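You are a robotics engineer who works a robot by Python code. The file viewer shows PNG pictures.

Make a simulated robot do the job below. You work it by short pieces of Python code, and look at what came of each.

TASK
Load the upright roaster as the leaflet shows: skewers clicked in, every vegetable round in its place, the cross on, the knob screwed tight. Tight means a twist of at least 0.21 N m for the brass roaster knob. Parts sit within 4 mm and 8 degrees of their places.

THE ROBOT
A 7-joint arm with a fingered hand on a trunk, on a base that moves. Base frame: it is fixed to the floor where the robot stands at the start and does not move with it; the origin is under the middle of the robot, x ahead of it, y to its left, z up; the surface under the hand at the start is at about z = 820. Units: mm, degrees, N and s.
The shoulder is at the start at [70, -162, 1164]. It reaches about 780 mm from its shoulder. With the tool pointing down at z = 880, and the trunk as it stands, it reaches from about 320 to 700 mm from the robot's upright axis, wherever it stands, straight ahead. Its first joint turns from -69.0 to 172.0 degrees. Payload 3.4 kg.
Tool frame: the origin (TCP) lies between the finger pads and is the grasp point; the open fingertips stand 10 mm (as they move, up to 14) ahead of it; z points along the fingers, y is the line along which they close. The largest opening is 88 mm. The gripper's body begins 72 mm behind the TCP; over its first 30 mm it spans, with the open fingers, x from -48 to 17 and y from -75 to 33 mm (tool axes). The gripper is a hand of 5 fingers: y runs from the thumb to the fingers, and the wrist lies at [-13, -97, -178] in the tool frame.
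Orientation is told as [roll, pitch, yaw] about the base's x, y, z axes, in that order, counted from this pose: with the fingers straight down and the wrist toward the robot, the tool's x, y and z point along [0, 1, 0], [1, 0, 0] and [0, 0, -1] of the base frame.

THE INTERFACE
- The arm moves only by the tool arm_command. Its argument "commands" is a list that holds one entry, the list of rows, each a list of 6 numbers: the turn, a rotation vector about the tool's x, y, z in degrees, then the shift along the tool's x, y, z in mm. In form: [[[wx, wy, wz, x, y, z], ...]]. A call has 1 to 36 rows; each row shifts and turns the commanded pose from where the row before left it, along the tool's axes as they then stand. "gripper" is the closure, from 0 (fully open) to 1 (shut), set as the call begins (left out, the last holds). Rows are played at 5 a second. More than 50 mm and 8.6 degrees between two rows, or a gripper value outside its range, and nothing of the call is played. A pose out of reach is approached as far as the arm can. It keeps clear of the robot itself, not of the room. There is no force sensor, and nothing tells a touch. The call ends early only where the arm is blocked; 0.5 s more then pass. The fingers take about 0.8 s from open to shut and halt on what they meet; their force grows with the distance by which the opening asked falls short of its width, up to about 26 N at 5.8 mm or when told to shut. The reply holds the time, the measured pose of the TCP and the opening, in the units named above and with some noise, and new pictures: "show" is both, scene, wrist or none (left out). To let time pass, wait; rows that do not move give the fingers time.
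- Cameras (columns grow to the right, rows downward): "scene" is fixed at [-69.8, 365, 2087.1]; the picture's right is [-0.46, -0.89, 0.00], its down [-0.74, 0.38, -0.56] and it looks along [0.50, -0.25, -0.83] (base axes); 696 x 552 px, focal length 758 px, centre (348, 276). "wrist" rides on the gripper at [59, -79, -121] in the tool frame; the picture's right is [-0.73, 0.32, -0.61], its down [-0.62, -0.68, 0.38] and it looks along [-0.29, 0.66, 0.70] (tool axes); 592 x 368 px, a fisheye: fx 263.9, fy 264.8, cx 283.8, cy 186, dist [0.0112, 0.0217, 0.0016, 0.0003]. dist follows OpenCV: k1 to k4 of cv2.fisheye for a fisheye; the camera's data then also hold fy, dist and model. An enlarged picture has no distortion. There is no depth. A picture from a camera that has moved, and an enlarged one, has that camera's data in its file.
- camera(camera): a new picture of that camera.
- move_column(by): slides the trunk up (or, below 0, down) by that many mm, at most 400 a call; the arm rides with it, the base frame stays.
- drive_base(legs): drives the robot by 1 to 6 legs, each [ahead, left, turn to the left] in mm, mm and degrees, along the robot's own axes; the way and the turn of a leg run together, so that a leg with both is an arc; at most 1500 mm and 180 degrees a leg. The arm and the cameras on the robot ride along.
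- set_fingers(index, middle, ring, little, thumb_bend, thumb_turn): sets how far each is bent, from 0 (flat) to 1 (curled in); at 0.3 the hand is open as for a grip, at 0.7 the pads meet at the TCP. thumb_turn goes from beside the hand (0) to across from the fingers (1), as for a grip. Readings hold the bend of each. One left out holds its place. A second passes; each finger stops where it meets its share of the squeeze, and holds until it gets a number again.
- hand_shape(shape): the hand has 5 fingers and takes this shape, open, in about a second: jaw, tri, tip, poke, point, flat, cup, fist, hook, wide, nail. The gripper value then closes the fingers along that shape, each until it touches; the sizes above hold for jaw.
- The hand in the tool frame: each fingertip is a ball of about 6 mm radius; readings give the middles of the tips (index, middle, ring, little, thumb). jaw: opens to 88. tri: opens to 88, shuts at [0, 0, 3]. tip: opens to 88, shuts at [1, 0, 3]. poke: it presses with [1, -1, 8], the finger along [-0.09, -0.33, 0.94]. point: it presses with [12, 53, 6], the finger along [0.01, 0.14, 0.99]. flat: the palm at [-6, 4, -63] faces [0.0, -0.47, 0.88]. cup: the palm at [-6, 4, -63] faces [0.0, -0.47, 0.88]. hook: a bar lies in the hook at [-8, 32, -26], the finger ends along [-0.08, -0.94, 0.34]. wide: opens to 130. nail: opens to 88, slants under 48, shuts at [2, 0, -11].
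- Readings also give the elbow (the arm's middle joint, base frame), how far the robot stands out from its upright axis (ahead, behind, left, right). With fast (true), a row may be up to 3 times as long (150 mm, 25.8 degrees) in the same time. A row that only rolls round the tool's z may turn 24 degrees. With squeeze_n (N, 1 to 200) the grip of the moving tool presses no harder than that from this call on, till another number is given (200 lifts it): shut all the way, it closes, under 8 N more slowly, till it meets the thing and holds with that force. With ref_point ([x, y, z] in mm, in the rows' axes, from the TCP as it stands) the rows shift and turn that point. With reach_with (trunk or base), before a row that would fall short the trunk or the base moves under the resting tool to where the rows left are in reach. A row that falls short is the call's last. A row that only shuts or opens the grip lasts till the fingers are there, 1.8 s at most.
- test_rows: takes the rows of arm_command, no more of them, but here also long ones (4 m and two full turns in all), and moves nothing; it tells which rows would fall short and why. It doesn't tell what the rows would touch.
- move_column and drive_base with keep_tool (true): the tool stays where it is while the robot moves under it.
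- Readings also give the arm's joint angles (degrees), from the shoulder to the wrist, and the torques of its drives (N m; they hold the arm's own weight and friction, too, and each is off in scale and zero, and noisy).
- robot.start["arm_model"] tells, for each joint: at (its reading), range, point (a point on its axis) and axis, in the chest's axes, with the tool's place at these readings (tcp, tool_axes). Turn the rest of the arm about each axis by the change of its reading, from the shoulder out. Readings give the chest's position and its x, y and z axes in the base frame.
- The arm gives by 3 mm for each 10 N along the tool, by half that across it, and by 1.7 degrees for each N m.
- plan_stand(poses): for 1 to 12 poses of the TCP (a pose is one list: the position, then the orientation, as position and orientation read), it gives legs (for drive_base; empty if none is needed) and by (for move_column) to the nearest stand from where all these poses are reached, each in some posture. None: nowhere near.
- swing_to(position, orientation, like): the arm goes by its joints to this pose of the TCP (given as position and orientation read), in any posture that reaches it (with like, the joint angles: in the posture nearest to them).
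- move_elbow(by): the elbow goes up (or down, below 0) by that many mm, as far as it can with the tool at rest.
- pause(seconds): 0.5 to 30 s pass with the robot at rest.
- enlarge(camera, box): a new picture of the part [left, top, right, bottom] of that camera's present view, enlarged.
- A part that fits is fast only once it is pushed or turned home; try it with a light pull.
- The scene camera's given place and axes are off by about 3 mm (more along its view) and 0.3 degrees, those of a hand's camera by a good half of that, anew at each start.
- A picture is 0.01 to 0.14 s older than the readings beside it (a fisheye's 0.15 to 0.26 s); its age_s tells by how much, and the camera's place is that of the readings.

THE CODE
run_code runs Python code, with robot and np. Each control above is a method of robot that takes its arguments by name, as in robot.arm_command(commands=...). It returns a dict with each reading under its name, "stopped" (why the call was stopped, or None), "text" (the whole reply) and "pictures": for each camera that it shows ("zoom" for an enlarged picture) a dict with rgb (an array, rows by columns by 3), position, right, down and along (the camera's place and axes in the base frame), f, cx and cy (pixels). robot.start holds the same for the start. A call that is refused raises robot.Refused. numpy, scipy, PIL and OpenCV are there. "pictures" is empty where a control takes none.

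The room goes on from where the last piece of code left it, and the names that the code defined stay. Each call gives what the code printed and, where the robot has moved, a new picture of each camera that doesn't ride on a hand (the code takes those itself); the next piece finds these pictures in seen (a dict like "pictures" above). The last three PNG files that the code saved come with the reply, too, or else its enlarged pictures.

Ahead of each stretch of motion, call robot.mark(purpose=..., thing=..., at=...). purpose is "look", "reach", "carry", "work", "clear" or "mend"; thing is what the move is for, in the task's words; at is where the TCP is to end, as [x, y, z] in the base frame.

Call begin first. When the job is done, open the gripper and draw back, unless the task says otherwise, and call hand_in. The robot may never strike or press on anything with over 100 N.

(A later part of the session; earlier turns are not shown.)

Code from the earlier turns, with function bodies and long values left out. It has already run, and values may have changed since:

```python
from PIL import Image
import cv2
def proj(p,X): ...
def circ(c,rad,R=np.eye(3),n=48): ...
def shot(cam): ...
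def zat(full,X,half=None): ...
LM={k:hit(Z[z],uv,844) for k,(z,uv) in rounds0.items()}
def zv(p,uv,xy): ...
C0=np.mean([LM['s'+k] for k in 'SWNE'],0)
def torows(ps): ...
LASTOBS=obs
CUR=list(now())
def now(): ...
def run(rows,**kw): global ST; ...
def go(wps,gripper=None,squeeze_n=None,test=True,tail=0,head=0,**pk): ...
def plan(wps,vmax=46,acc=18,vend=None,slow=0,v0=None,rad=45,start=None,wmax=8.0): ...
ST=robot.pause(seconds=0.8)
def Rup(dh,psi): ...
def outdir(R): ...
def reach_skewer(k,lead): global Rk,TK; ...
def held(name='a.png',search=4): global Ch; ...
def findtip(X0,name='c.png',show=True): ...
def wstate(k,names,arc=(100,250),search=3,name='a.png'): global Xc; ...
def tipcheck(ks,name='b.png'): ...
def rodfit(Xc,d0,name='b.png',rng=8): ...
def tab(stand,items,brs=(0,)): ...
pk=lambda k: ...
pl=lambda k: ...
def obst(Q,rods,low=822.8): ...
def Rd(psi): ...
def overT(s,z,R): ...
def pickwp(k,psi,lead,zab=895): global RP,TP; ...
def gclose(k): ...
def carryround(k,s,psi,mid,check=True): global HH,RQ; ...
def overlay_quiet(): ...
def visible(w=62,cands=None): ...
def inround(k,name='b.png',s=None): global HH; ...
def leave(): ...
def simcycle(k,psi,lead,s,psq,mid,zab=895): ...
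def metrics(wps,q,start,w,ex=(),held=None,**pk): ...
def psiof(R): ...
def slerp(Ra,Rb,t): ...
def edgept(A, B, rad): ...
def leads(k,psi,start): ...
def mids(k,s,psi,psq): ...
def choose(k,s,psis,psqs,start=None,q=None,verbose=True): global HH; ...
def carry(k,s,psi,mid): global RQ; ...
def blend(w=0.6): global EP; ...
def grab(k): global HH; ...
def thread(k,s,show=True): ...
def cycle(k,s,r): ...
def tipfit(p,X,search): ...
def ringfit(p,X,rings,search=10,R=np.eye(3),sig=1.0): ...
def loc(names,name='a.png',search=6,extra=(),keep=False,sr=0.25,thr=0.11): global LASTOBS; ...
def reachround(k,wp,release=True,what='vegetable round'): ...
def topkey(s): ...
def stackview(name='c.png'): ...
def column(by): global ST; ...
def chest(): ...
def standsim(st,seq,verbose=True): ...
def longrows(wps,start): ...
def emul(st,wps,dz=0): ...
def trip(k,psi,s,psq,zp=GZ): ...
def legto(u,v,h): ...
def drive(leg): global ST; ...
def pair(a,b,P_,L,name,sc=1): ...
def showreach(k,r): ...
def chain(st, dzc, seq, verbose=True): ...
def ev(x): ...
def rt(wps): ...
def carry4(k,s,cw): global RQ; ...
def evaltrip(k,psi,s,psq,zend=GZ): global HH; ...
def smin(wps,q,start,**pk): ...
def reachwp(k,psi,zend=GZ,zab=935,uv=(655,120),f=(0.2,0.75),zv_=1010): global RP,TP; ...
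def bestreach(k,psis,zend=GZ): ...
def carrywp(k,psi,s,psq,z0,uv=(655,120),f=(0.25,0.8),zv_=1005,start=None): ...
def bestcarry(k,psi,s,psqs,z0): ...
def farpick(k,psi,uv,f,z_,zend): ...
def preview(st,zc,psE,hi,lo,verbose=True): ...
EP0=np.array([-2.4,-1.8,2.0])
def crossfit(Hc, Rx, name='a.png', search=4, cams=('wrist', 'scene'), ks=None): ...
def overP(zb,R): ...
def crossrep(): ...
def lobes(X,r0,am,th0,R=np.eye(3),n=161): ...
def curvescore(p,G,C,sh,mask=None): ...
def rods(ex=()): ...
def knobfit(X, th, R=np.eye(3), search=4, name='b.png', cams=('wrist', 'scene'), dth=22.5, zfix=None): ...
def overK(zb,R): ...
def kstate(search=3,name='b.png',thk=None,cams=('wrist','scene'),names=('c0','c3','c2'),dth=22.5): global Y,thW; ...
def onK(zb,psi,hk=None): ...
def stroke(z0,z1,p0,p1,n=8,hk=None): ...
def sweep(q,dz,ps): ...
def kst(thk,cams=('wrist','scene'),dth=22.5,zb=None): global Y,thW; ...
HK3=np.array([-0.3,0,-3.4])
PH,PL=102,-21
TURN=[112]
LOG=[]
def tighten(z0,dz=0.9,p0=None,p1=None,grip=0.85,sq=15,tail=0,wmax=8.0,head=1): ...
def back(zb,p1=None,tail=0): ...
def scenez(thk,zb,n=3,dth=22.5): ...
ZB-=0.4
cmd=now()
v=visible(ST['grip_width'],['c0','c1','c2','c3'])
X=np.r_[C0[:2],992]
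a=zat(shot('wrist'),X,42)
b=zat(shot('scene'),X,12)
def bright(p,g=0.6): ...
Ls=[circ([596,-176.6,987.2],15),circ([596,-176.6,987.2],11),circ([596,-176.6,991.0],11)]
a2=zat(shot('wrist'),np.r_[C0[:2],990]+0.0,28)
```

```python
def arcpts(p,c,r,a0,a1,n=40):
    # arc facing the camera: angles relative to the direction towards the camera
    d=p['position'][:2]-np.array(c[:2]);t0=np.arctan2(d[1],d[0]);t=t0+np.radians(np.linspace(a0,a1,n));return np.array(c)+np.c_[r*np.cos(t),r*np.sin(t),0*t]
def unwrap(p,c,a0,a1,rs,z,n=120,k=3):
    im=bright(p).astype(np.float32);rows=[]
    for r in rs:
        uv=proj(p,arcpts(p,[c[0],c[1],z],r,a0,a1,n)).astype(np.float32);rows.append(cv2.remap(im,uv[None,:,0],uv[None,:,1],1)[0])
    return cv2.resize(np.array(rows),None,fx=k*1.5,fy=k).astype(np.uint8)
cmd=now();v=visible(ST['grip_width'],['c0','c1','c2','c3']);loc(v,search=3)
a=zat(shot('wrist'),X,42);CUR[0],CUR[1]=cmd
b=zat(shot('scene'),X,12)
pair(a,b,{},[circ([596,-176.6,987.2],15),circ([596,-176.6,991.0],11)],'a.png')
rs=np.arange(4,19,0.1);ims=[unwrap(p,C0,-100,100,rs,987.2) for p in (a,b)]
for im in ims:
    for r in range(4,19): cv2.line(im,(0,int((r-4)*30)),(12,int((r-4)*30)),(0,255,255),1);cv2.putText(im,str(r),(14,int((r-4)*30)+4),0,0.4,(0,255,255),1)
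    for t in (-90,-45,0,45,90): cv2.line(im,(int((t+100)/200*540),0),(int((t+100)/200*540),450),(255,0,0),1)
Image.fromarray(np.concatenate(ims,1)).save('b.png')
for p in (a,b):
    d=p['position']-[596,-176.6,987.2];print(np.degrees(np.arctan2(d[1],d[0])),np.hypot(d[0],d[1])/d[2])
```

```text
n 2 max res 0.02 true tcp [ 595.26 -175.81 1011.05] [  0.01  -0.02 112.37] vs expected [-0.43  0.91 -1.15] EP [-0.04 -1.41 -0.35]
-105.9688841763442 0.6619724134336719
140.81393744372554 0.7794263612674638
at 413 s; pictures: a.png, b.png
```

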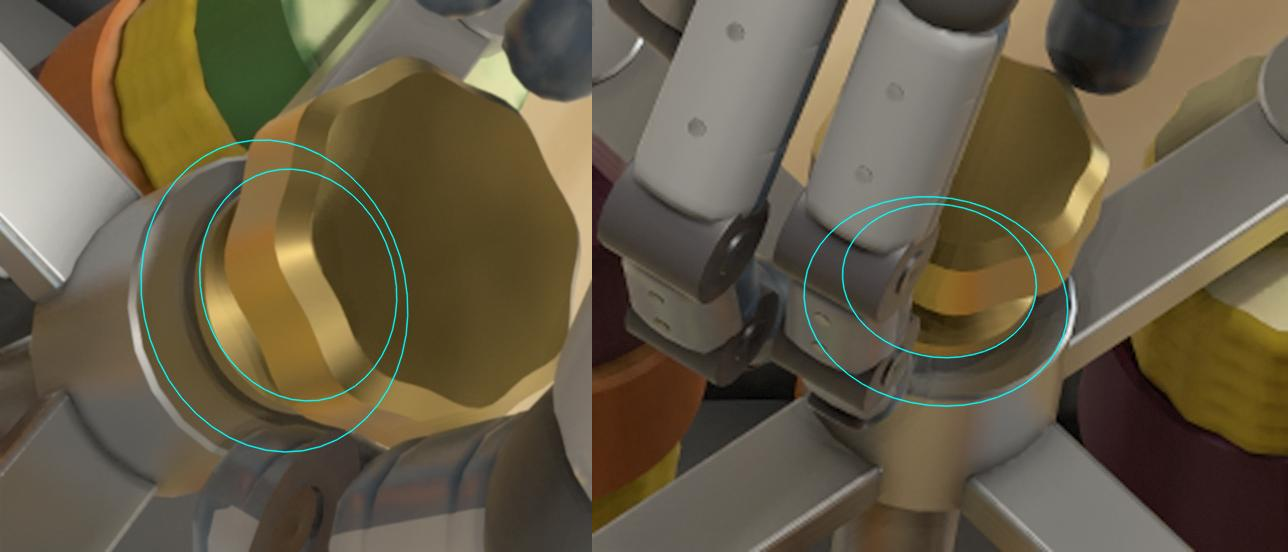

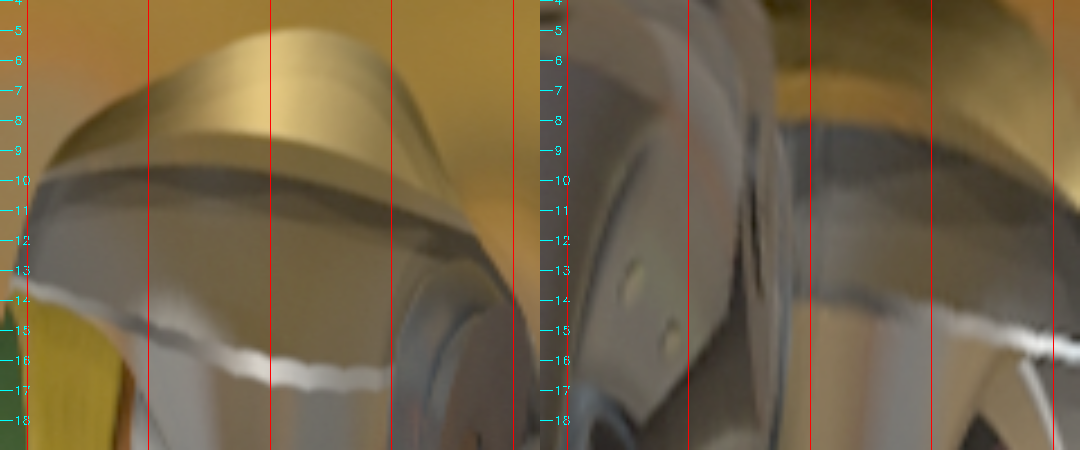

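```python
import io,contextlib
TH=[-346.4]
def check(exp):
    cmd=now()
    with contextlib.redirect_stdout(io.StringIO()):
        v=visible(ST['grip_width'],['c0','c1','c2','c3']);loc(v,search=3);tp,tR=now();n=len(LASTOBS)
        CUR[0],CUR[1]=cmd
        z,off,t=scenez(exp,ZB,n=1)
    print('   CHECK n',n,'tcp-cmd',(tp-cmd[0]).round(1),'yaw %.1f'%(psiof(tR)-psiof(cmd[1])),'foot %.2f off %.2f th %.1f lag %.1f'%(z,off,t,t-exp))
    return z,off,t,tp-cmd[0]
def cycle(sq=10):
    global ZB
    tighten(ZB,sq=sq);ZB-=0.34;back(ZB,tail=1)
    exp=TH[-1]-TURN[-1];z,off,t,d=check(exp);TH.append(t);LOG.append((sum(TURN),z,off,t))
    return abs(t-exp)<6 and np.linalg.norm(d[:2])<3 and off<1.2
for i in range(5):
    if not cycle(): print('deviation');break
```

```text
t 417.8 stop None read-exp [ 0.   0.9 -0.7] ori [0.1, -0.5, -10.6] w 26.9 q [44.9, 66.8, -71.2, 117.9, 25.5, -73.1, 88.3] tq [6.37, 3.97, 3.91, 3.43, 0.23, 0.29, 0.07] cz 1354.0
   tips [[7.1, 17.6, 2.4], [-7.6, 18.8, 3.3], [1.7, -19.2, 1.9]]
t 422.6 stop None read-exp [-0.4  0.7 -1.9] ori [-0.3, 0.0, 112.7] w 42.6 q [60.1, 60.4, -77.9, 74.1, 118.7, -71.4, -94.8] tq [9.44, 4.25, 4.92, 0.71, 0.43, -0.14, -0.04] cz 1354.6
   CHECK n 2 tcp-cmd [-0.5  0.2 -1.3] yaw -0.7 foot 991.28 off 0.16 th -469.9 lag -0.5
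t 427.3 stop None read-exp [1.6 0.4 0.2] ori [0.3, -0.6, -10.5] w 26.0 q [47.7, 67.2, -75.2, 117.6, 25.2, -71.8, 90.0] tq [6.17, 4.84, 3.84, 2.82, 0.05, 0.08, 0.01] cz 1354.8
   tips [[6.7, 18.0, 2.8], [-6.1, 19.1, 2.6], [1.0, -19.1, 2.8]]
t 432.2 stop None read-exp [ 0.4  1.1 -2.3] ori [-0.1, -0.2, 112.5] w 41.6 q [61.6, 60.4, -80.6, 73.9, 120.1, -70.3, -95.4] tq [10.26, 4.17, 4.89, 0.58, 0.34, -0.15, -0.02] cz 1356.0
   CHECK n 2 tcp-cmd [ 0.3  0.4 -2.3] yaw -1.5 foot 990.96 off 0.11 th -589.4 lag 3.5
t 437.0 stop None read-exp [ 1.2 -0.8 -1.6] ori [0.1, -0.5, -10.2] w 24.8 q [51.0, 67.4, -79.3, 117.5, 25.3, -71.2, 91.1] tq [6.93, 3.95, 4.24, 2.76, 0.16, 0.25, -0.02] cz 1353.9
   tips [[6.4, 17.4, 3.7], [-8.3, 17.9, 4.5], [-1.1, -19.8, 2.7]]
t 441.7 stop None read-exp [ 0.7  0.6 -2.7] ori [-0.3, 0.3, 112.5] w 42.5 q [63.1, 60.4, -83.2, 74.1, 120.7, -69.1, -95.6] tq [10.2, 3.91, 4.5, 0.56, 0.36, -0.15, -0.04] cz 1356.0
   CHECK n 2 tcp-cmd [ 0.2  0.7 -3.6] yaw -1.8 foot 990.54 off 0.10 th -712.9 lag -0.5
t 446.5 stop None read-exp [ 1.3 -1.8 -3.1] ori [0.3, -0.7, -10.5] w 23.1 q [53.8, 67.6, -82.8, 117.5, 25.3, -70.6, 92.8] tq [6.35, 3.31, 4.2, 3.43, 0.12, 0.33, 0.09] cz 1352.5
   tips [[7.3, 17.0, 4.6], [-8.0, 17.9, 4.2], [-0.2, -20.6, 1.7]]
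t 451.5 stop None read-exp [-0.8  2.3 -3.5] ori [-0.6, 0.2, 112.6] w 43.6 q [66.0, 60.8, -87.7, 74.6, 123.1, -67.6, -96.6] tq [10.23, 3.32, 4.89, 0.49, 0.37, -0.13, 0.04] cz 1356.1
   CHECK n 2 tcp-cmd [-0.3  1.  -3.8] yaw 0.2 foot 990.28 off 0.11 th -834.4 lag 1.5
t 456.1 stop None read-exp [ 1.4 -0.6 -3.7] ori [0.1, -0.7, -10.3] w 25.5 q [55.7, 67.3, -85.7, 117.1, 25.2, -70.1, 93.8] tq [6.04, 3.75, 3.63, 2.82, 0.12, -0.05, 0.02] cz 1358.0
   tips [[7.0, 18.2, 3.3], [-5.9, 18.9, 2.9], [-0.1, -20.3, 2.5]]
t 460.9 stop None read-exp [-0.2 -0.2 -3.5] ori [-0.3, -0.3, 112.5] w 42.1 q [67.5, 60.6, -90.6, 74.0, 125.0, -66.9, -97.6] tq [9.51, 3.93, 4.8, 0.9, 0.47, -0.09, -0.03] cz 1356.4
   CHECK n 2 tcp-cmd [ 0.1  0.5 -3.5] yaw -1.0 foot 989.94 off 0.11 th -954.9 lag 2.5
at 461 s; pictures: scene, a.png, b.png
```

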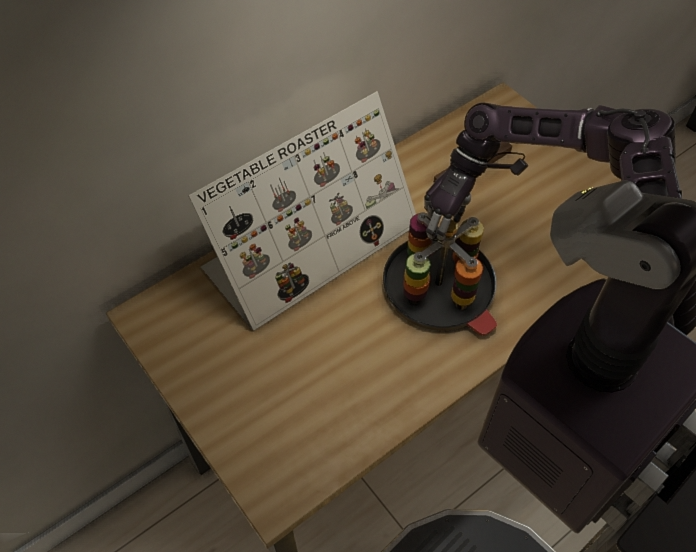

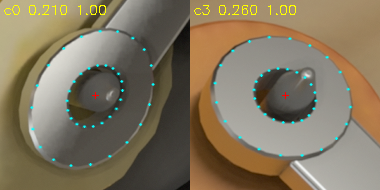

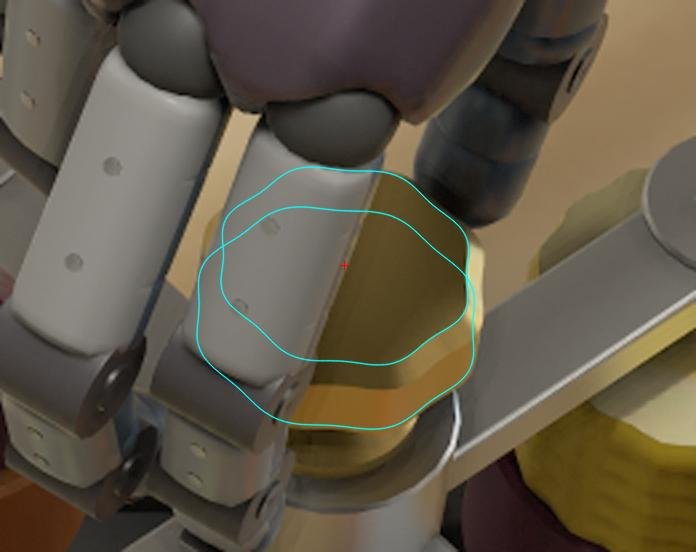

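```python
def gapview():
    global a,b
    cmd=now();v=visible(ST['grip_width'],['c0','c1','c2','c3']);loc(v,search=4)
    X=np.r_[C0[:2],992];a=zat(shot('wrist'),X,42);tp=now();CUR[0],CUR[1]=cmd
    b=zat(shot('scene'),X,12)
    Image.fromarray(np.concatenate([bright(a)[:552],bright(b)[:552]],1)).save('a.png')
    rs=np.arange(4,19,0.1);ims=[unwrap(p,C0,-100,100,rs,987.2) for p in (a,b)]
    for im in ims:
        for r in range(4,19): cv2.line(im,(0,int((r-4)*30)),(12,int((r-4)*30)),(0,255,255),1);cv2.putText(im,str(r),(14,int((r-4)*30)+4),0,0.4,(0,255,255),1)
        for t in (-90,-45,0,45,90): cv2.line(im,(int((t+100)/200*540),0),(int((t+100)/200*540),450),(255,0,0),1)
    Image.fromarray(np.concatenate(ims,1)).save('b.png');return tp
tp=gapview();print(ZB,ST['position'],ST['elbow'])
```

```text
n 2 max res 0.35 true tcp [ 595.78 -176.18 1007.  ] [  0.52  -0.31 111.36] vs expected [ 0.09  0.54 -3.5 ] EP [ 0.08 -3.08 -0.9 ]
989.3999999999999 [595.7, -173.1, 1007.9] [421.3, -357.0, 1289.9]
at 461 s; pictures: a.png, b.png
```

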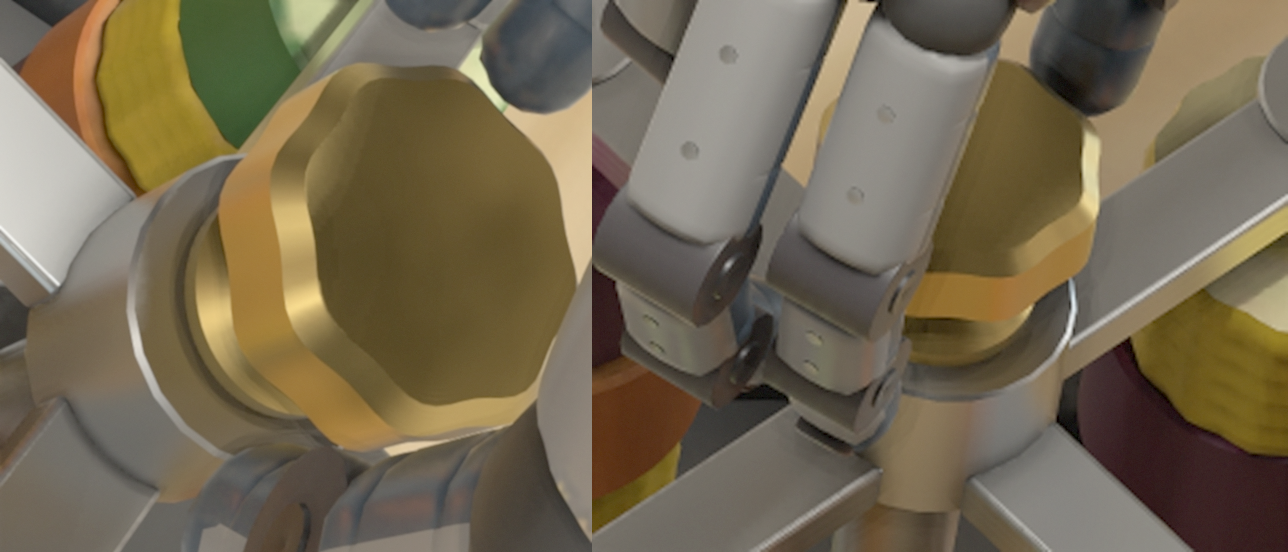

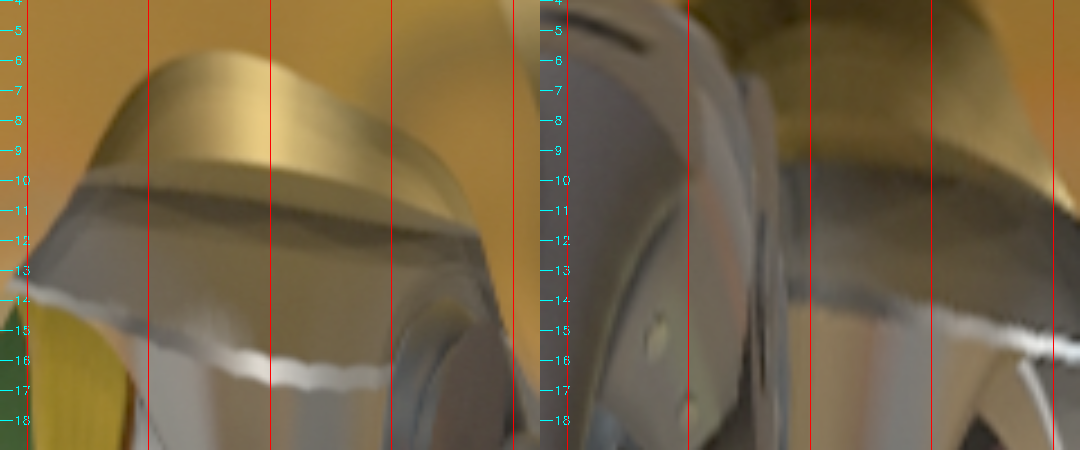

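```python
ZB=989.4
def cycle2(sq=6,d=None):
    global ZB
    p0=psiof(CUR[1]);pre=[[0]*6]
    if d is not None and np.linalg.norm(d)>1.0:
        CUR[0]=CUR[0]+d;tgt=onK(ZB,p0,HK3)[0];pre=[[0,0,0,*[float(x) for x in (CUR[1].T@(tgt-CUR[0])).round(2)]],[0]*6,[0]*6,[0]*6];st=(tgt,CUR[1].copy())
    else: st=now()
    wps=stroke(ZB,ZB-0.35,p0,PL,hk=HK3);rows=pre+torows(plan(wps,start=st))
    t=robot.test_rows(commands=[rows])['text'];assert 'every row is in reach' in t,t
    robot.mark(purpose='work',thing='knob',at=wps[-1][0].round(1).tolist())
    run(rows,gripper=0.85,squeeze_n=sq);TURN.append(p0-PL);print('   tips',[ST['fingertips'][i] for i in (0,1,4)])
    w=zat(shot('wrist'),np.r_[C0[:2],ZB+20],70);Image.fromarray(bright(w)).save('c.png')
    ZB-=0.34;back(ZB,tail=1)
    exp=TH[-1]-TURN[-1];z,off,t,d=check(exp);TH.append(t);dz=LOG[-1][1]-z;LOG.append((sum(TURN),z,off,t))
    return (abs(t-exp)<7 and np.linalg.norm(d[:2])<3 and off<1.2 and dz>0.22),d
d=np.array([0.1,0.5,-3.5])
for i in range(2):
    ok,d=cycle2(6,d)
    if not ok: print('deviation');break
```

```text
t 465.6 stop None read-exp [ 2.3 -2.6 -0.4] ori [0.6, -0.6, -10.5] w 20.6 q [58.3, 67.8, -88.6, 117.3, 25.5, -69.1, 94.9] tq [7.11, 3.62, 4.74, 3.16, -0.08, -0.01, 0.01] cz 1358.3
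   tips [[6.9, 17.5, 3.1], [-6.6, 17.8, 3.9], [0.5, -21.0, 3.0]]
t 470.6 stop None read-exp [-0.2 -0.6 -0.7] ori [-0.1, 0.0, 112.2] w 42.5 q [71.1, 60.9, -95.3, 74.6, 127.2, -65.9, -97.8] tq [10.18, 3.56, 4.61, 0.76, 0.37, 0.0, 0.06] cz 1354.1
   CHECK n 2 tcp-cmd [-0.1  0.4  0.8] yaw -0.1 foot 989.44 off 0.09 th -1076.4 lag 1.5
Traceback (most recent call last):
  File "code210", line 19, in <module>
    if not ok: print('deviation');break
           ^^
ValueError: The truth value of an array with more than one element is ambiguous. Use a.any() or a.all()
at 471 s; pictures: scene, c.png, a.png, b.png
```

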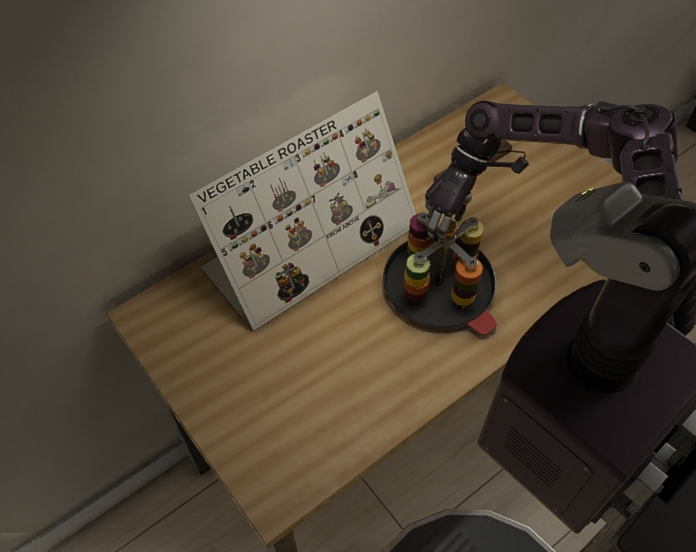

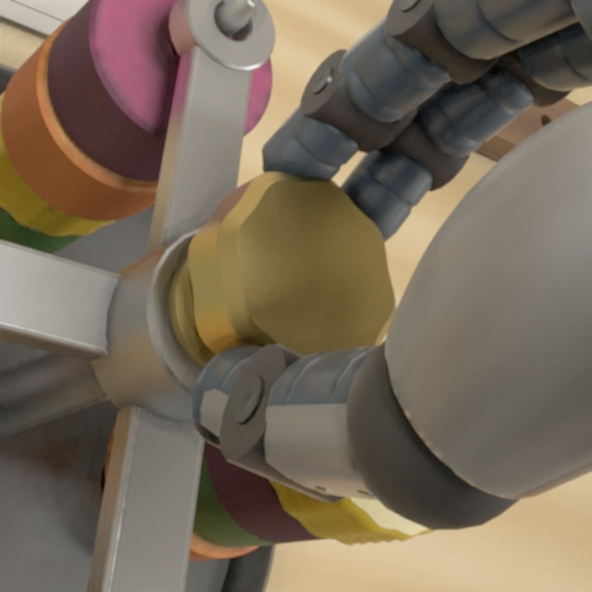

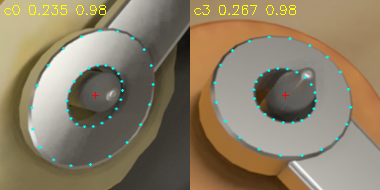

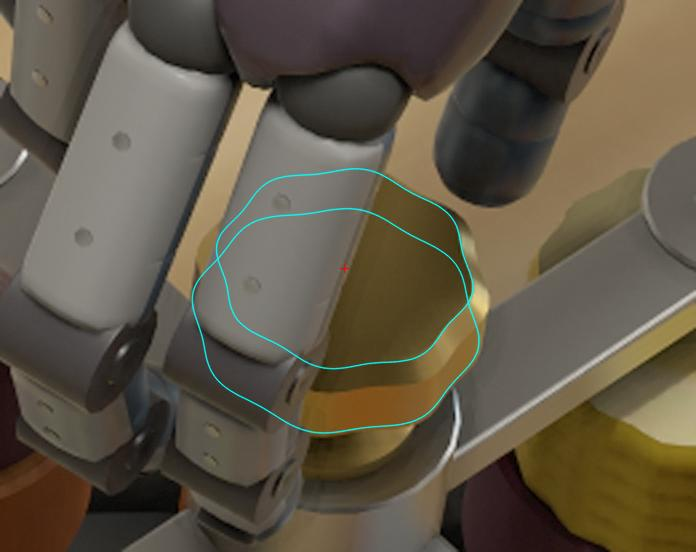

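```python
KLOG=[(sum(TURN),989.44,0.09,-1076.4)]
print(TH[-2:],ZB,d)
def cycle2(sq=6,d=None):
    global ZB
    p0=psiof(CUR[1]);pre=[[0]*6]
    if d is not None and np.linalg.norm(d)>1.5:
        CUR[0]=CUR[0]+d;tgt=onK(ZB,p0,HK3)[0];pre=[[0,0,0,*[float(x) for x in (CUR[1].T@(tgt-CUR[0])).round(2)]],[0]*6,[0]*6,[0]*6];st=(tgt,CUR[1].copy())
    else: st=now()
    wps=stroke(ZB,ZB-0.35,p0,PL,hk=HK3);rows=pre+torows(plan(wps,start=st))
    t=robot.test_rows(commands=[rows])['text'];assert 'every row is in reach' in t,t
    robot.mark(purpose='work',thing='knob',at=wps[-1][0].round(1).tolist())
    run(rows,gripper=0.85,squeeze_n=sq);TURN.append(p0-PL);print('   tips',[ST['fingertips'][i] for i in (0,1,4)])
    w=zat(shot('wrist'),np.r_[C0[:2],ZB+20],70);Image.fromarray(bright(w)).save('c.png')
    ZB-=0.34;back(ZB,tail=1)
    exp=TH[-1]-TURN[-1];z,off,t,d=check(exp);TH.append(t);dz=KLOG[-1][1]-z;KLOG.append((sum(TURN),z,off,t))
    return bool(abs(t-exp)<7 and np.linalg.norm(d[:2])<3 and off<1.2 and dz>0.22),d
for i in range(2):
    ok_,d=cycle2(6,d)
    if not ok_: print('deviation');break
```

```text
[np.float64(-954.9), np.float64(-1076.4)] 989.06 [-0.1  0.4  0.8]
t 475.2 stop None read-exp [ 1.  -1.4  0.5] ori [0.2, -0.2, -10.4] w 24.0 q [64.8, 67.9, -95.5, 117.7, 26.9, -68.7, 96.5] tq [6.65, 3.52, 4.26, 1.97, 0.1, 0.1, 0.01] cz 1353.6
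   tips [[8.6, 17.4, 2.9], [-7.9, 18.9, 4.2], [0.4, -20.1, 2.9]]
t 480.3 stop None read-exp [-0.   0.4  1. ] ori [-0.2, -0.1, 112.6] w 42.6 q [72.9, 60.7, -98.6, 74.4, 129.0, -65.0, -99.1] tq [10.42, 3.12, 4.51, 0.66, 0.37, -0.01, 0.05] cz 1355.4
   CHECK n 2 tcp-cmd [0.1 0.2 0.1] yaw 0.2 foot 989.26 off 0.11 th -1195.9 lag 3.5
deviation
at 480 s; pictures: scene, c.png, a.png, b.png
```

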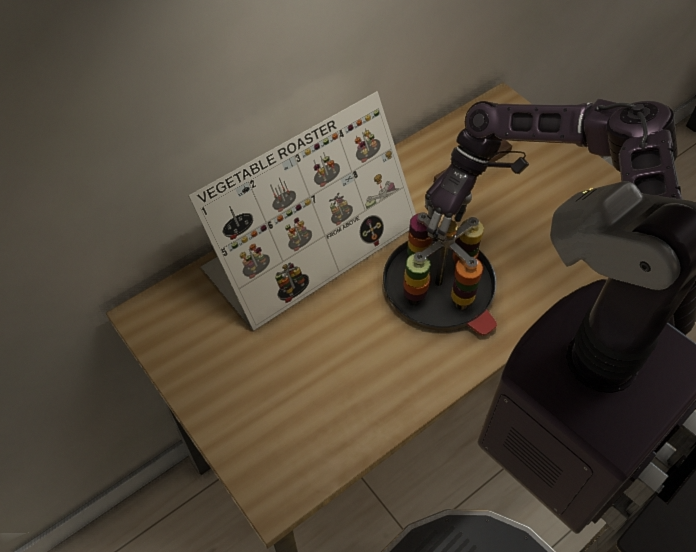

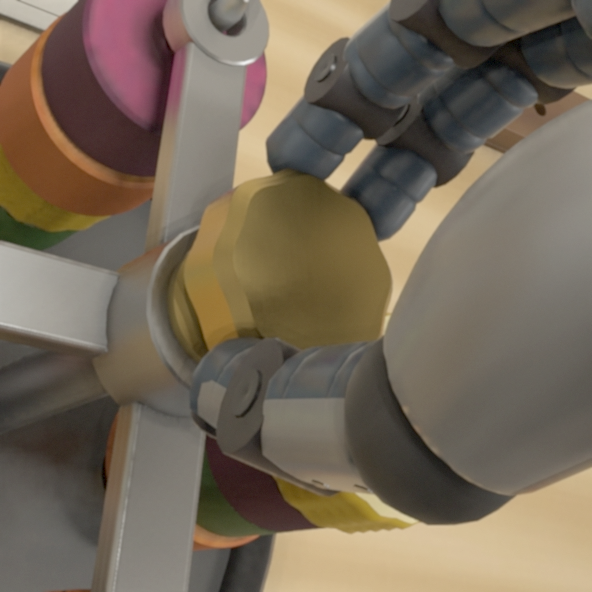

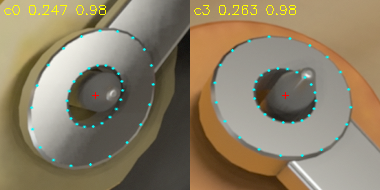

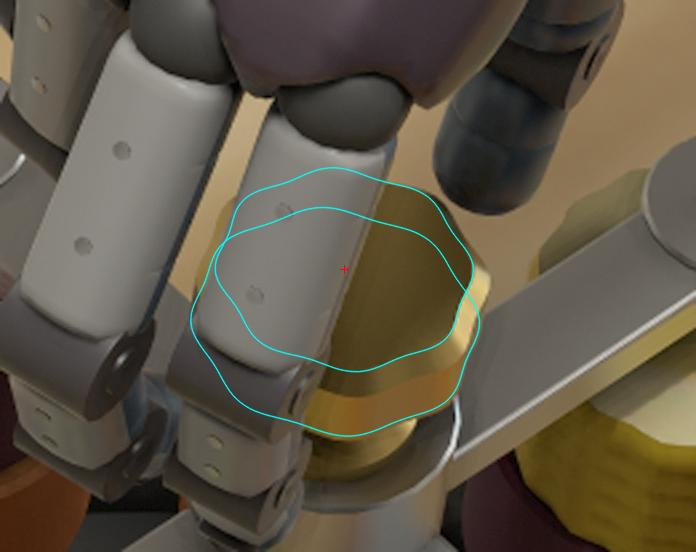

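```python
for i in range(2):
    ok_,d=cycle2(6,d)
    zp=992.66-(13.1-TH[-1])/360;lag=TH[-1]-(TH[-2]-TURN[-1]);print('   z - predicted %.2f'%(KLOG[-1][1]-zp))
    if abs(lag)>6 or KLOG[-1][1]-zp>0.15 or KLOG[-1][2]>1: print('deviation');break
tp=gapview()
```

```text
t 484.9 stop None read-exp [2.6 0.5 1.3] ori [0.2, -0.6, -10.5] w 24.6 q [66.1, 67.5, -97.9, 117.5, 26.1, -68.5, 97.9] tq [7.26, 3.3, 4.14, 2.58, 0.2, -0.23, -0.02] cz 1357.7
   tips [[8.0, 17.3, 3.3], [-6.8, 18.6, 3.7], [1.6, -20.5, 2.0]]
t 489.7 stop None read-exp [ 0.5  0.2 -0.1] ori [-0.2, -0.1, 112.2] w 42.0 q [74.7, 60.5, -101.5, 74.4, 130.4, -64.0, -99.5] tq [10.43, 1.98, 4.28, 0.0, 0.33, -0.19, 0.05] cz 1356.7
   CHECK n 2 tcp-cmd [0.1 0.4 0.4] yaw -1.0 foot 988.84 off 0.10 th -1316.4 lag 2.5
   z - predicted -0.13
t 494.5 stop None read-exp [ 1.9 -0.4  1.5] ori [0.2, -0.6, -10.7] w 24.3 q [70.6, 67.0, -103.4, 117.5, 26.3, -67.7, 100.0] tq [8.29, 1.78, 4.8, 2.49, 0.01, 0.19, 0.09] cz 1356.7
   tips [[8.5, 17.1, 3.4], [-8.0, 19.1, 3.8], [-0.3, -20.5, 1.9]]
t 499.7 stop None read-exp [0.4 0.3 2. ] ori [-0.3, 0.4, 112.5] w 42.1 q [76.0, 60.3, -103.5, 74.4, 131.1, -63.5, -100.0] tq [9.63, 2.68, 4.78, 0.44, 0.49, -0.02, 0.05] cz 1357.1
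   CHECK n 2 tcp-cmd [-0.1 -0.2  2.1] yaw 0.3 foot 988.42 off 0.09 th -1434.9 lag 4.5
   z - predicted -0.22
  n 2 max res 0.15 true tcp [ 595.56 -176.93 1011.16] [ -0.06   0.06 112.7 ] vs expected [-0.12 -0.2   2.02] EP [-0.64 -2.63  0.26]
at 500 s; pictures: scene, c.png, a.png, b.png
```

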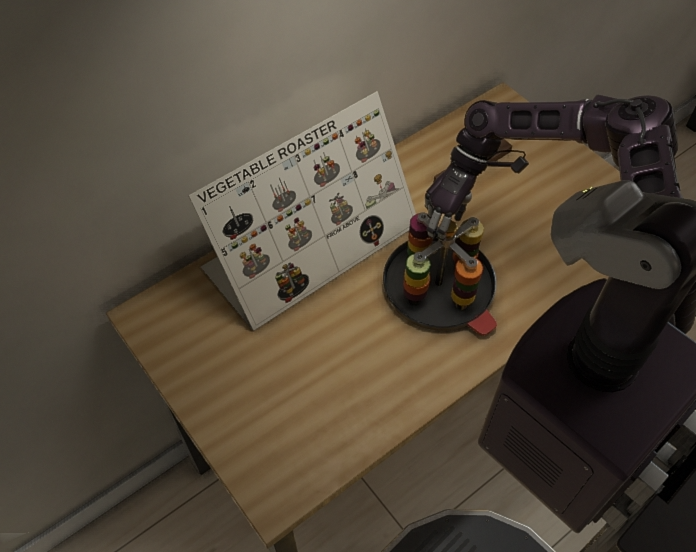

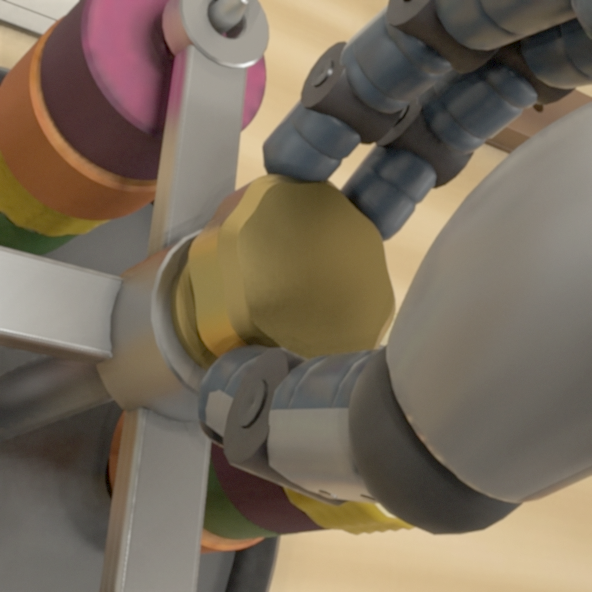

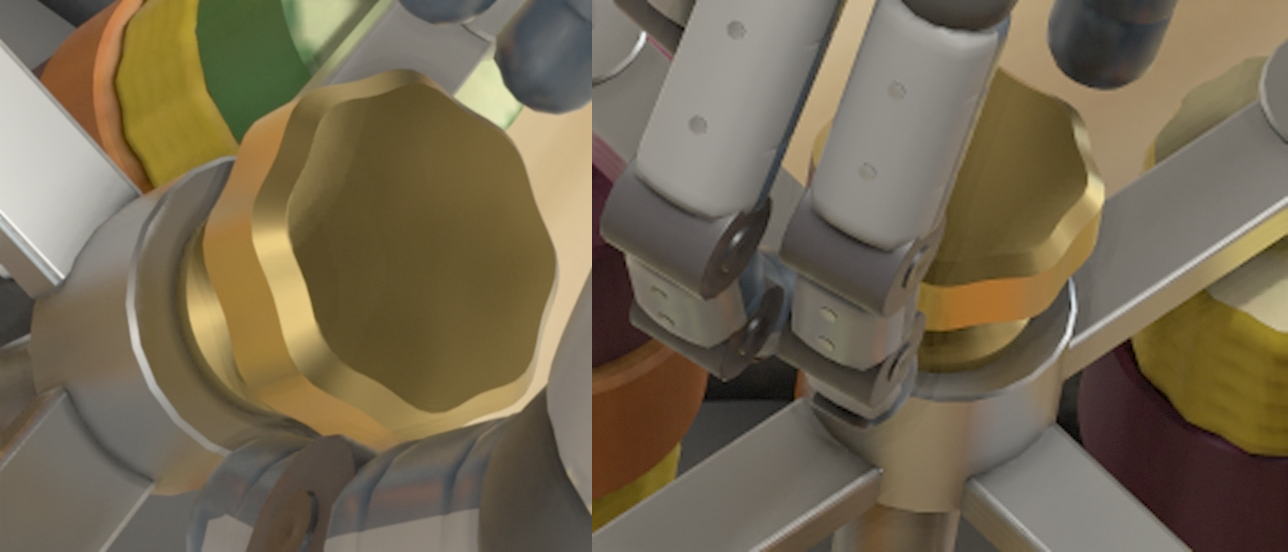

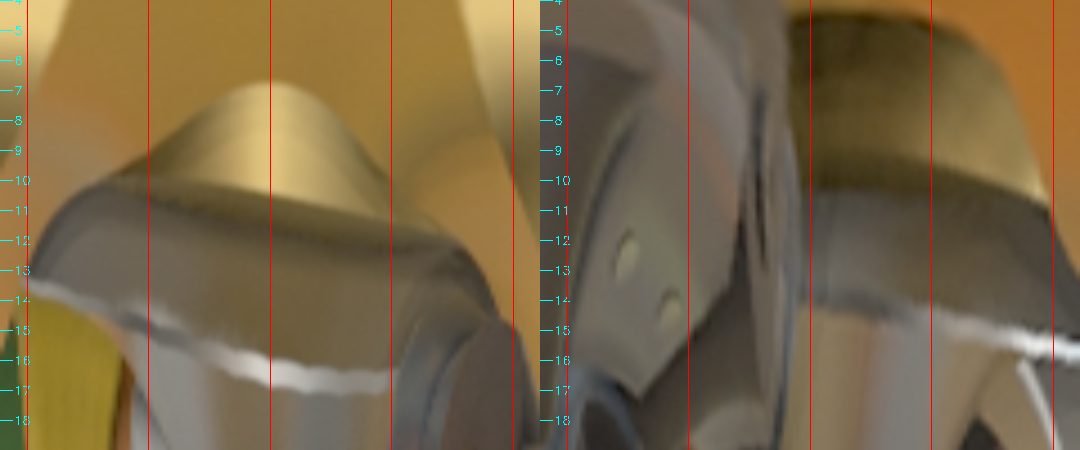

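```python
r=robot.camera(camera='wrist');print([k for k in r.keys()]);print(r['text'][:600])
rr=[robot.camera(camera='wrist').get('joint torques') for i in range(6)];print(rr)
```

```text
['stopped', 'text', 'taken', 'pictures']
taken
[None, None, None, None, None, None]
at 500 s; pictures: none, as the robot has not moved
```

```python
def tq(n=3):
    global ST
    T=[];F=[];O=[]
    for i in range(n):
        ST=robot.pause(seconds=0.5);T.append(ST['joint torques']);F.append(ST['fingertips']);O.append(ST['orientation'])
    with np.printoptions(precision=2): print('   tq',np.mean(T,0),'tips',np.mean(F,0)[[0,1,4]].round(1).tolist(),'ori',np.mean(O,0))
def roaster():
    p=robot.enlarge(camera='scene',box=[376,200,516,345])['pictures']['zoom'];return p
RB0=roaster()
def spin():
    p=roaster();A=cv2.cvtColor(RB0['rgb'],cv2.COLOR_RGB2GRAY).astype(np.float32);B=cv2.cvtColor(p['rgb'],cv2.COLOR_RGB2GRAY).astype(np.float32)
    H,W=A.shape;s=W/140;x0,y0,x1,y1=[int(v) for v in ((464-376)*s,(308-200)*s,(502-376)*s,(338-200)*s)]
    m=cv2.matchTemplate(B,A[y0:y1,x0:x1],cv2.TM_CCOEFF_NORMED);_,v,_,l=cv2.minMaxLoc(m);dpx=(np.array(l)-[x0,y0])/s
    print('   handle moved px',dpx.round(2),'score %.2f'%v);return dpx
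def kang(exp,dth=22.5):
    cmd=now()
    with contextlib.redirect_stdout(io.StringIO()):
        v=visible(ST['grip_width'],['c0','c1','c2','c3']);loc(v,search=4);tp,tR=now()
        X=np.r_[C0[:2],1012.3];_,t1,o1=knobfit(X,exp,search=3,cams=('wrist',),dth=dth,name='c.png');CUR[0],CUR[1]=cmd
        _,t2,o2=knobfit(np.r_[C0[:2],1012.9],exp,search=2,cams=('scene',),dth=dth)
    print('   knob angle wrist %.1f scene %.1f (exp %.1f) scene foot %.2f'%(t1,t2,exp,zv(*o2[0],C0)[0]-24.5),'tcp-cmd',(tp-cmd[0]).round(1),'yaw %.1f'%(psiof(tR)-psiof(cmd[1])));return t1,t2
ZB=987.9
p0=psiof(CUR[1]);CUR[0]=CUR[0]+d;tgt=onK(ZB,p0,HK3)[0];pre=[[0,0,0,*[float(x) for x in (CUR[1].T@(tgt-CUR[0])).round(2)]],[0]*6,[0]*6,[0]*6]
wps=stroke(ZB,ZB-0.3,p0,p0-20,n=3,hk=HK3);rows=pre+torows(plan(wps,start=(tgt,CUR[1].copy()),wmax=4))+[[0]*6]
print(pre[0],len(rows))
robot.mark(purpose='work',thing='knob',at=wps[-1][0].round(1).tolist())
run(rows,gripper=0.85,squeeze_n=16)
tq(2);spin();kang(TH[-1]-10)
```

```text
[0, 0, 0, -0.21, 0.16, 2.2] 12
t 502.1 stop None read-exp [ 0.6 -0.7  1.3] ori [-0.1, 0.1, 92.7] w 20.4 q [74.8, 65.9, -103.5, 83.1, 128.8, -48.5, -82.2] tq [9.36, 2.36, 4.63, 0.63, 0.32, 0.34, 0.06] cz 1357.1
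   tq [8.88 1.62 4.79 0.39 0.4  0.27 0.01] tips [[8.0, 15.7, 2.9], [-7.9, 15.8, 4.0], [-0.9, -21.0, 2.8]] ori [-0.1  0.  92.8]
   handle moved px [ 1.  -0.4] score 0.99
   knob angle wrist -1452.4 scene -1452.4 (exp -1444.9) scene foot 988.53 tcp-cmd [-0.4  0.3  0.3] yaw 1.0
at 503 s; pictures: scene, a.png, c.png, b.png
```

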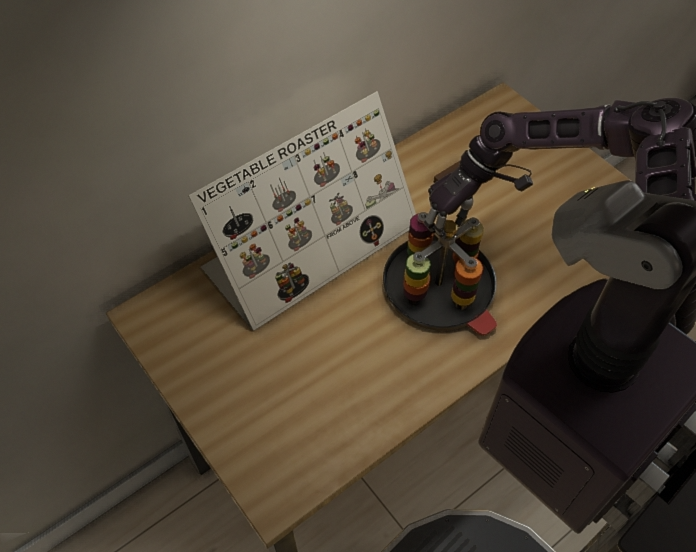

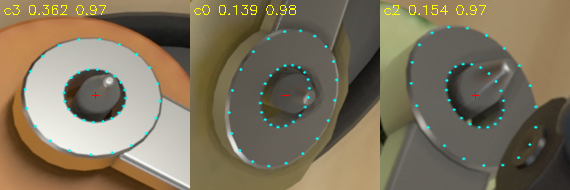

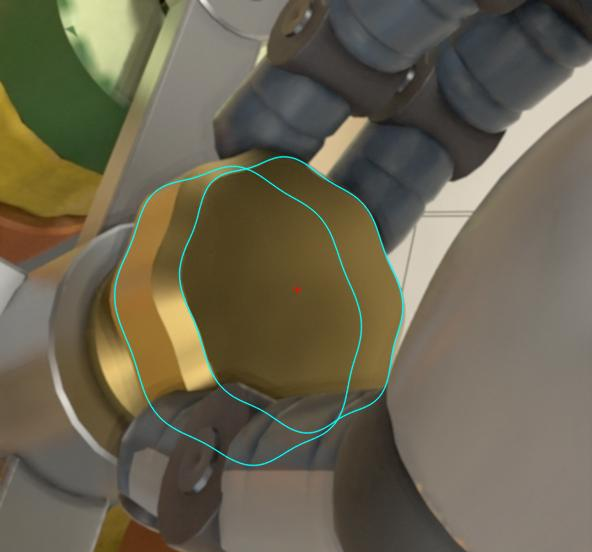

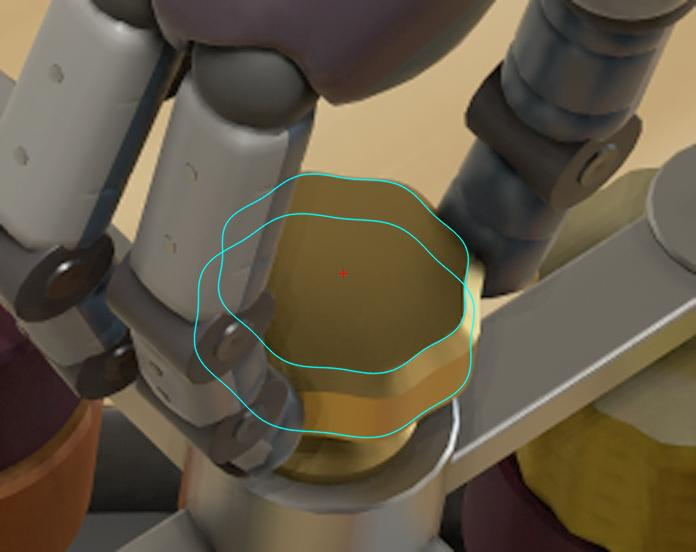

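```python
p=roaster();A=bright(RB0);B=bright(p)
G=np.stack([cv2.cvtColor(A,cv2.COLOR_RGB2GRAY),cv2.cvtColor(B,cv2.COLOR_RGB2GRAY),cv2.cvtColor(B,cv2.COLOR_RGB2GRAY)],-1)
Image.fromarray(np.concatenate([B,G],1)).save('a.png');print(A.shape)
```

```text
(552, 696, 3)
at 503 s; pictures: a.png
```

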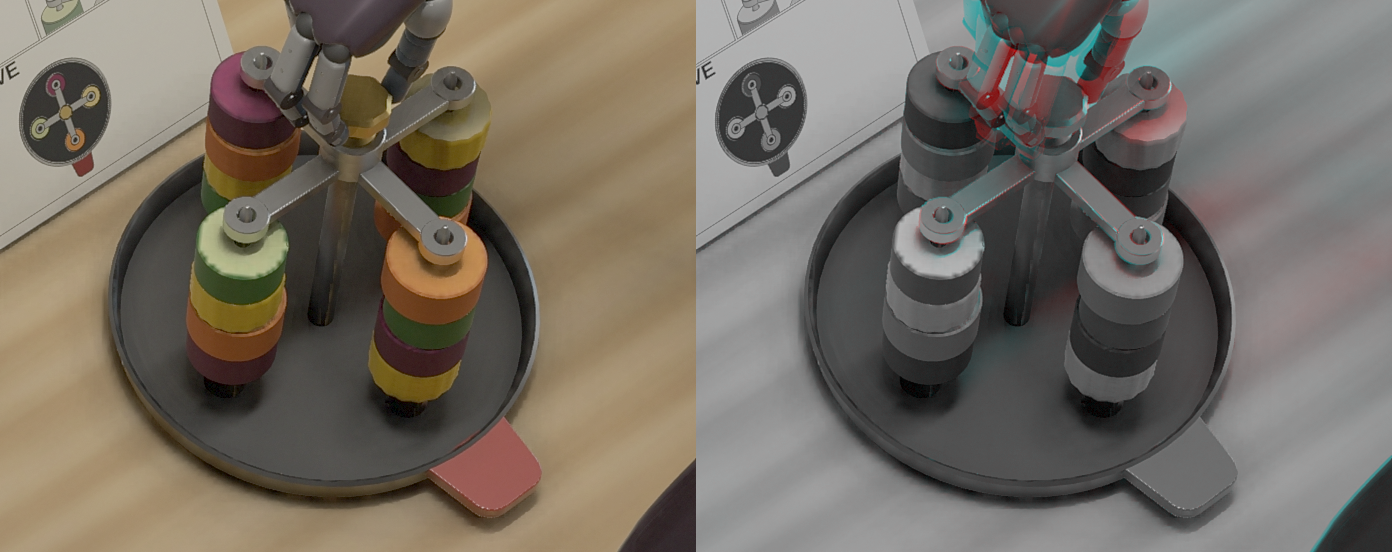

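```python
def spin():
    p=roaster();A=cv2.cvtColor(RB0['rgb'],cv2.COLOR_RGB2GRAY).astype(np.float32);B=cv2.cvtColor(p['rgb'],cv2.COLOR_RGB2GRAY).astype(np.float32)
    x0,y0,x1,y1=440,425,550,525
    m=cv2.matchTemplate(B,A[y0:y1,x0:x1],cv2.TM_CCOEFF_NORMED);_,v,_,l=cv2.minMaxLoc(m);dpx=(np.array(l)-[x0,y0])
    print('   handle moved mm',(dpx/1.9).round(1),'score %.2f'%v)
    B=bright(p);G=np.stack([cv2.cvtColor(bright(RB0),cv2.COLOR_RGB2GRAY),cv2.cvtColor(B,cv2.COLOR_RGB2GRAY),cv2.cvtColor(B,cv2.COLOR_RGB2GRAY)],-1);Image.fromarray(np.concatenate([B,G],1)).save('d.png')
    return dpx
def step(da,sq=None,grip=None,dz=0.05,head=0):
    global ZB
    p0=psiof(CUR[1]);wps=stroke(ZB,ZB-dz,p0,p0-da,n=3,hk=HK3);ZB-=dz
    robot.mark(purpose='work',thing='knob',at=wps[-1][0].round(1).tolist())
    go(wps,gripper=grip,squeeze_n=sq,wmax=4,tail=1,head=head)
ZB=987.6
step(20);tq(2);t=kang(-1452.4-10);spin()
```

```text
t 505.1 stop None read-exp [-0.6 -0.   0.4] ori [-0.1, 0.0, 72.5] w 19.9 q [79.2, 70.6, -111.0, 93.2, 120.0, -31.5, -57.5] tq [7.25, 2.94, 3.96, 0.03, 0.08, 0.09, 0.1] cz 1357.3
   tq [ 7.18  2.4   3.83  0.27  0.15 -0.12  0.09] tips [[8.0, 15.7, 2.9], [-8.5, 17.6, 4.4], [0.1, -19.6, 2.1]] ori [-0.1  0.  72.6]
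   knob angle wrist -1469.9 scene -1469.9 (exp -1462.4) scene foot 988.48 tcp-cmd [-0.3  0.1  0.1] yaw 0.9
   handle moved mm [0. 0.] score 0.99
at 506 s; pictures: scene, c.png, b.png, d.png
```

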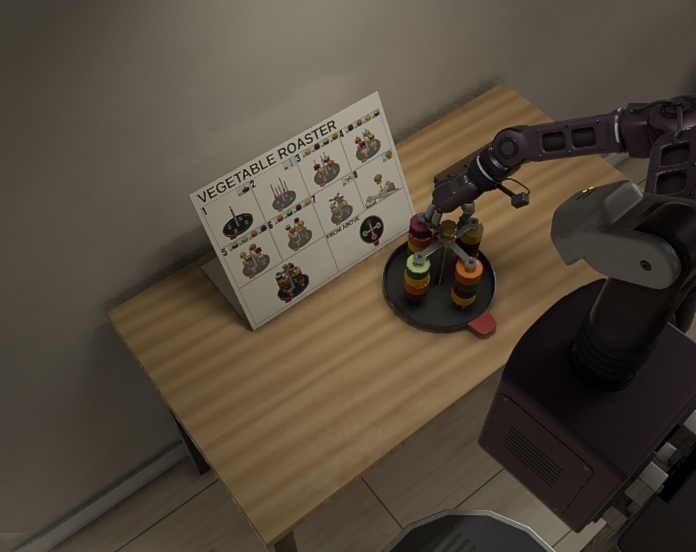

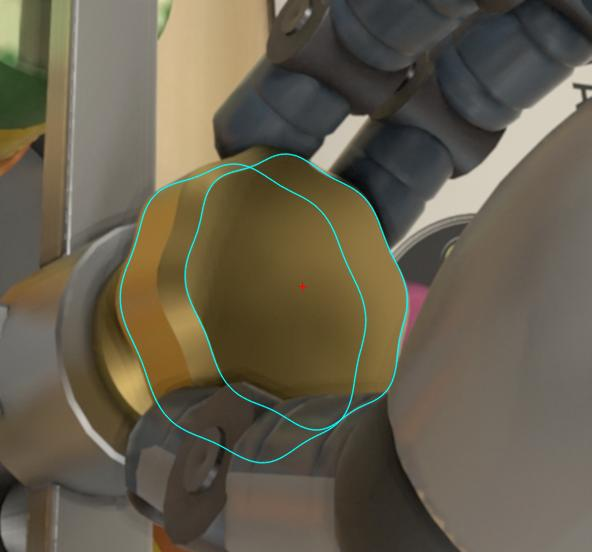

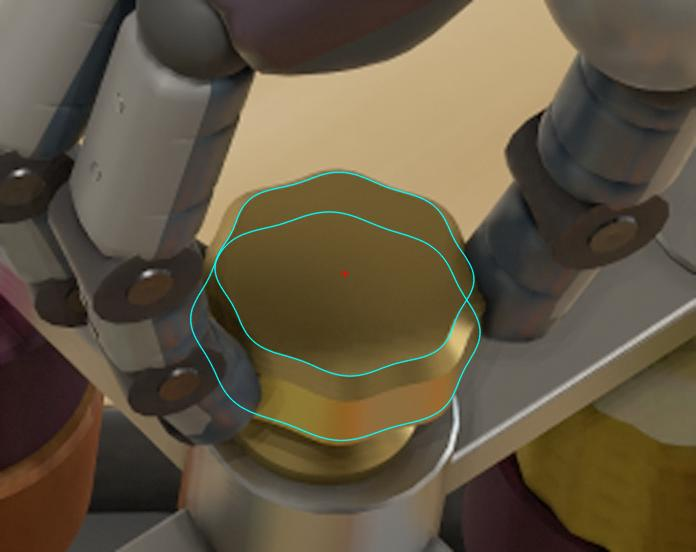

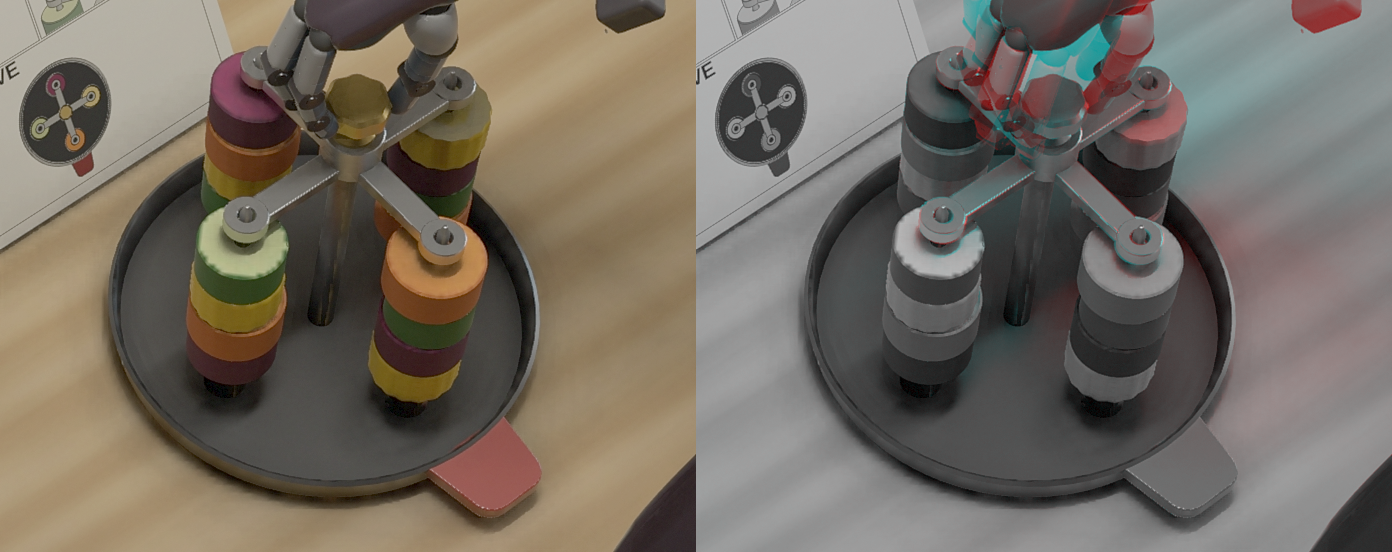

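```python
step(20);tq(2);t=kang(-1469.9-10);spin()
```

```text
t 508.0 stop None read-exp [-0.5  0.6  0.4] ori [-0.2, -0.3, 52.7] w 20.2 q [86.6, 72.6, -121.5, 102.5, 85.0, -19.3, -7.1] tq [6.89, 0.78, 4.37, 1.01, 0.4, 0.16, 0.19] cz 1356.6
   tq [7.12 0.64 4.12 1.33 0.34 0.15 0.23] tips [[7.1, 15.9, 2.6], [-7.3, 17.0, 4.0], [-0.7, -20.2, 1.9]] ori [-0.2 -0.3 52.7]
   knob angle wrist -1486.4 scene -1486.4 (exp -1479.9) scene foot 988.39 tcp-cmd [-0.4  0.9  0.3] yaw 1.1
   handle moved mm [0. 0.] score 0.99
at 509 s; pictures: scene, c.png, b.png, d.png
```

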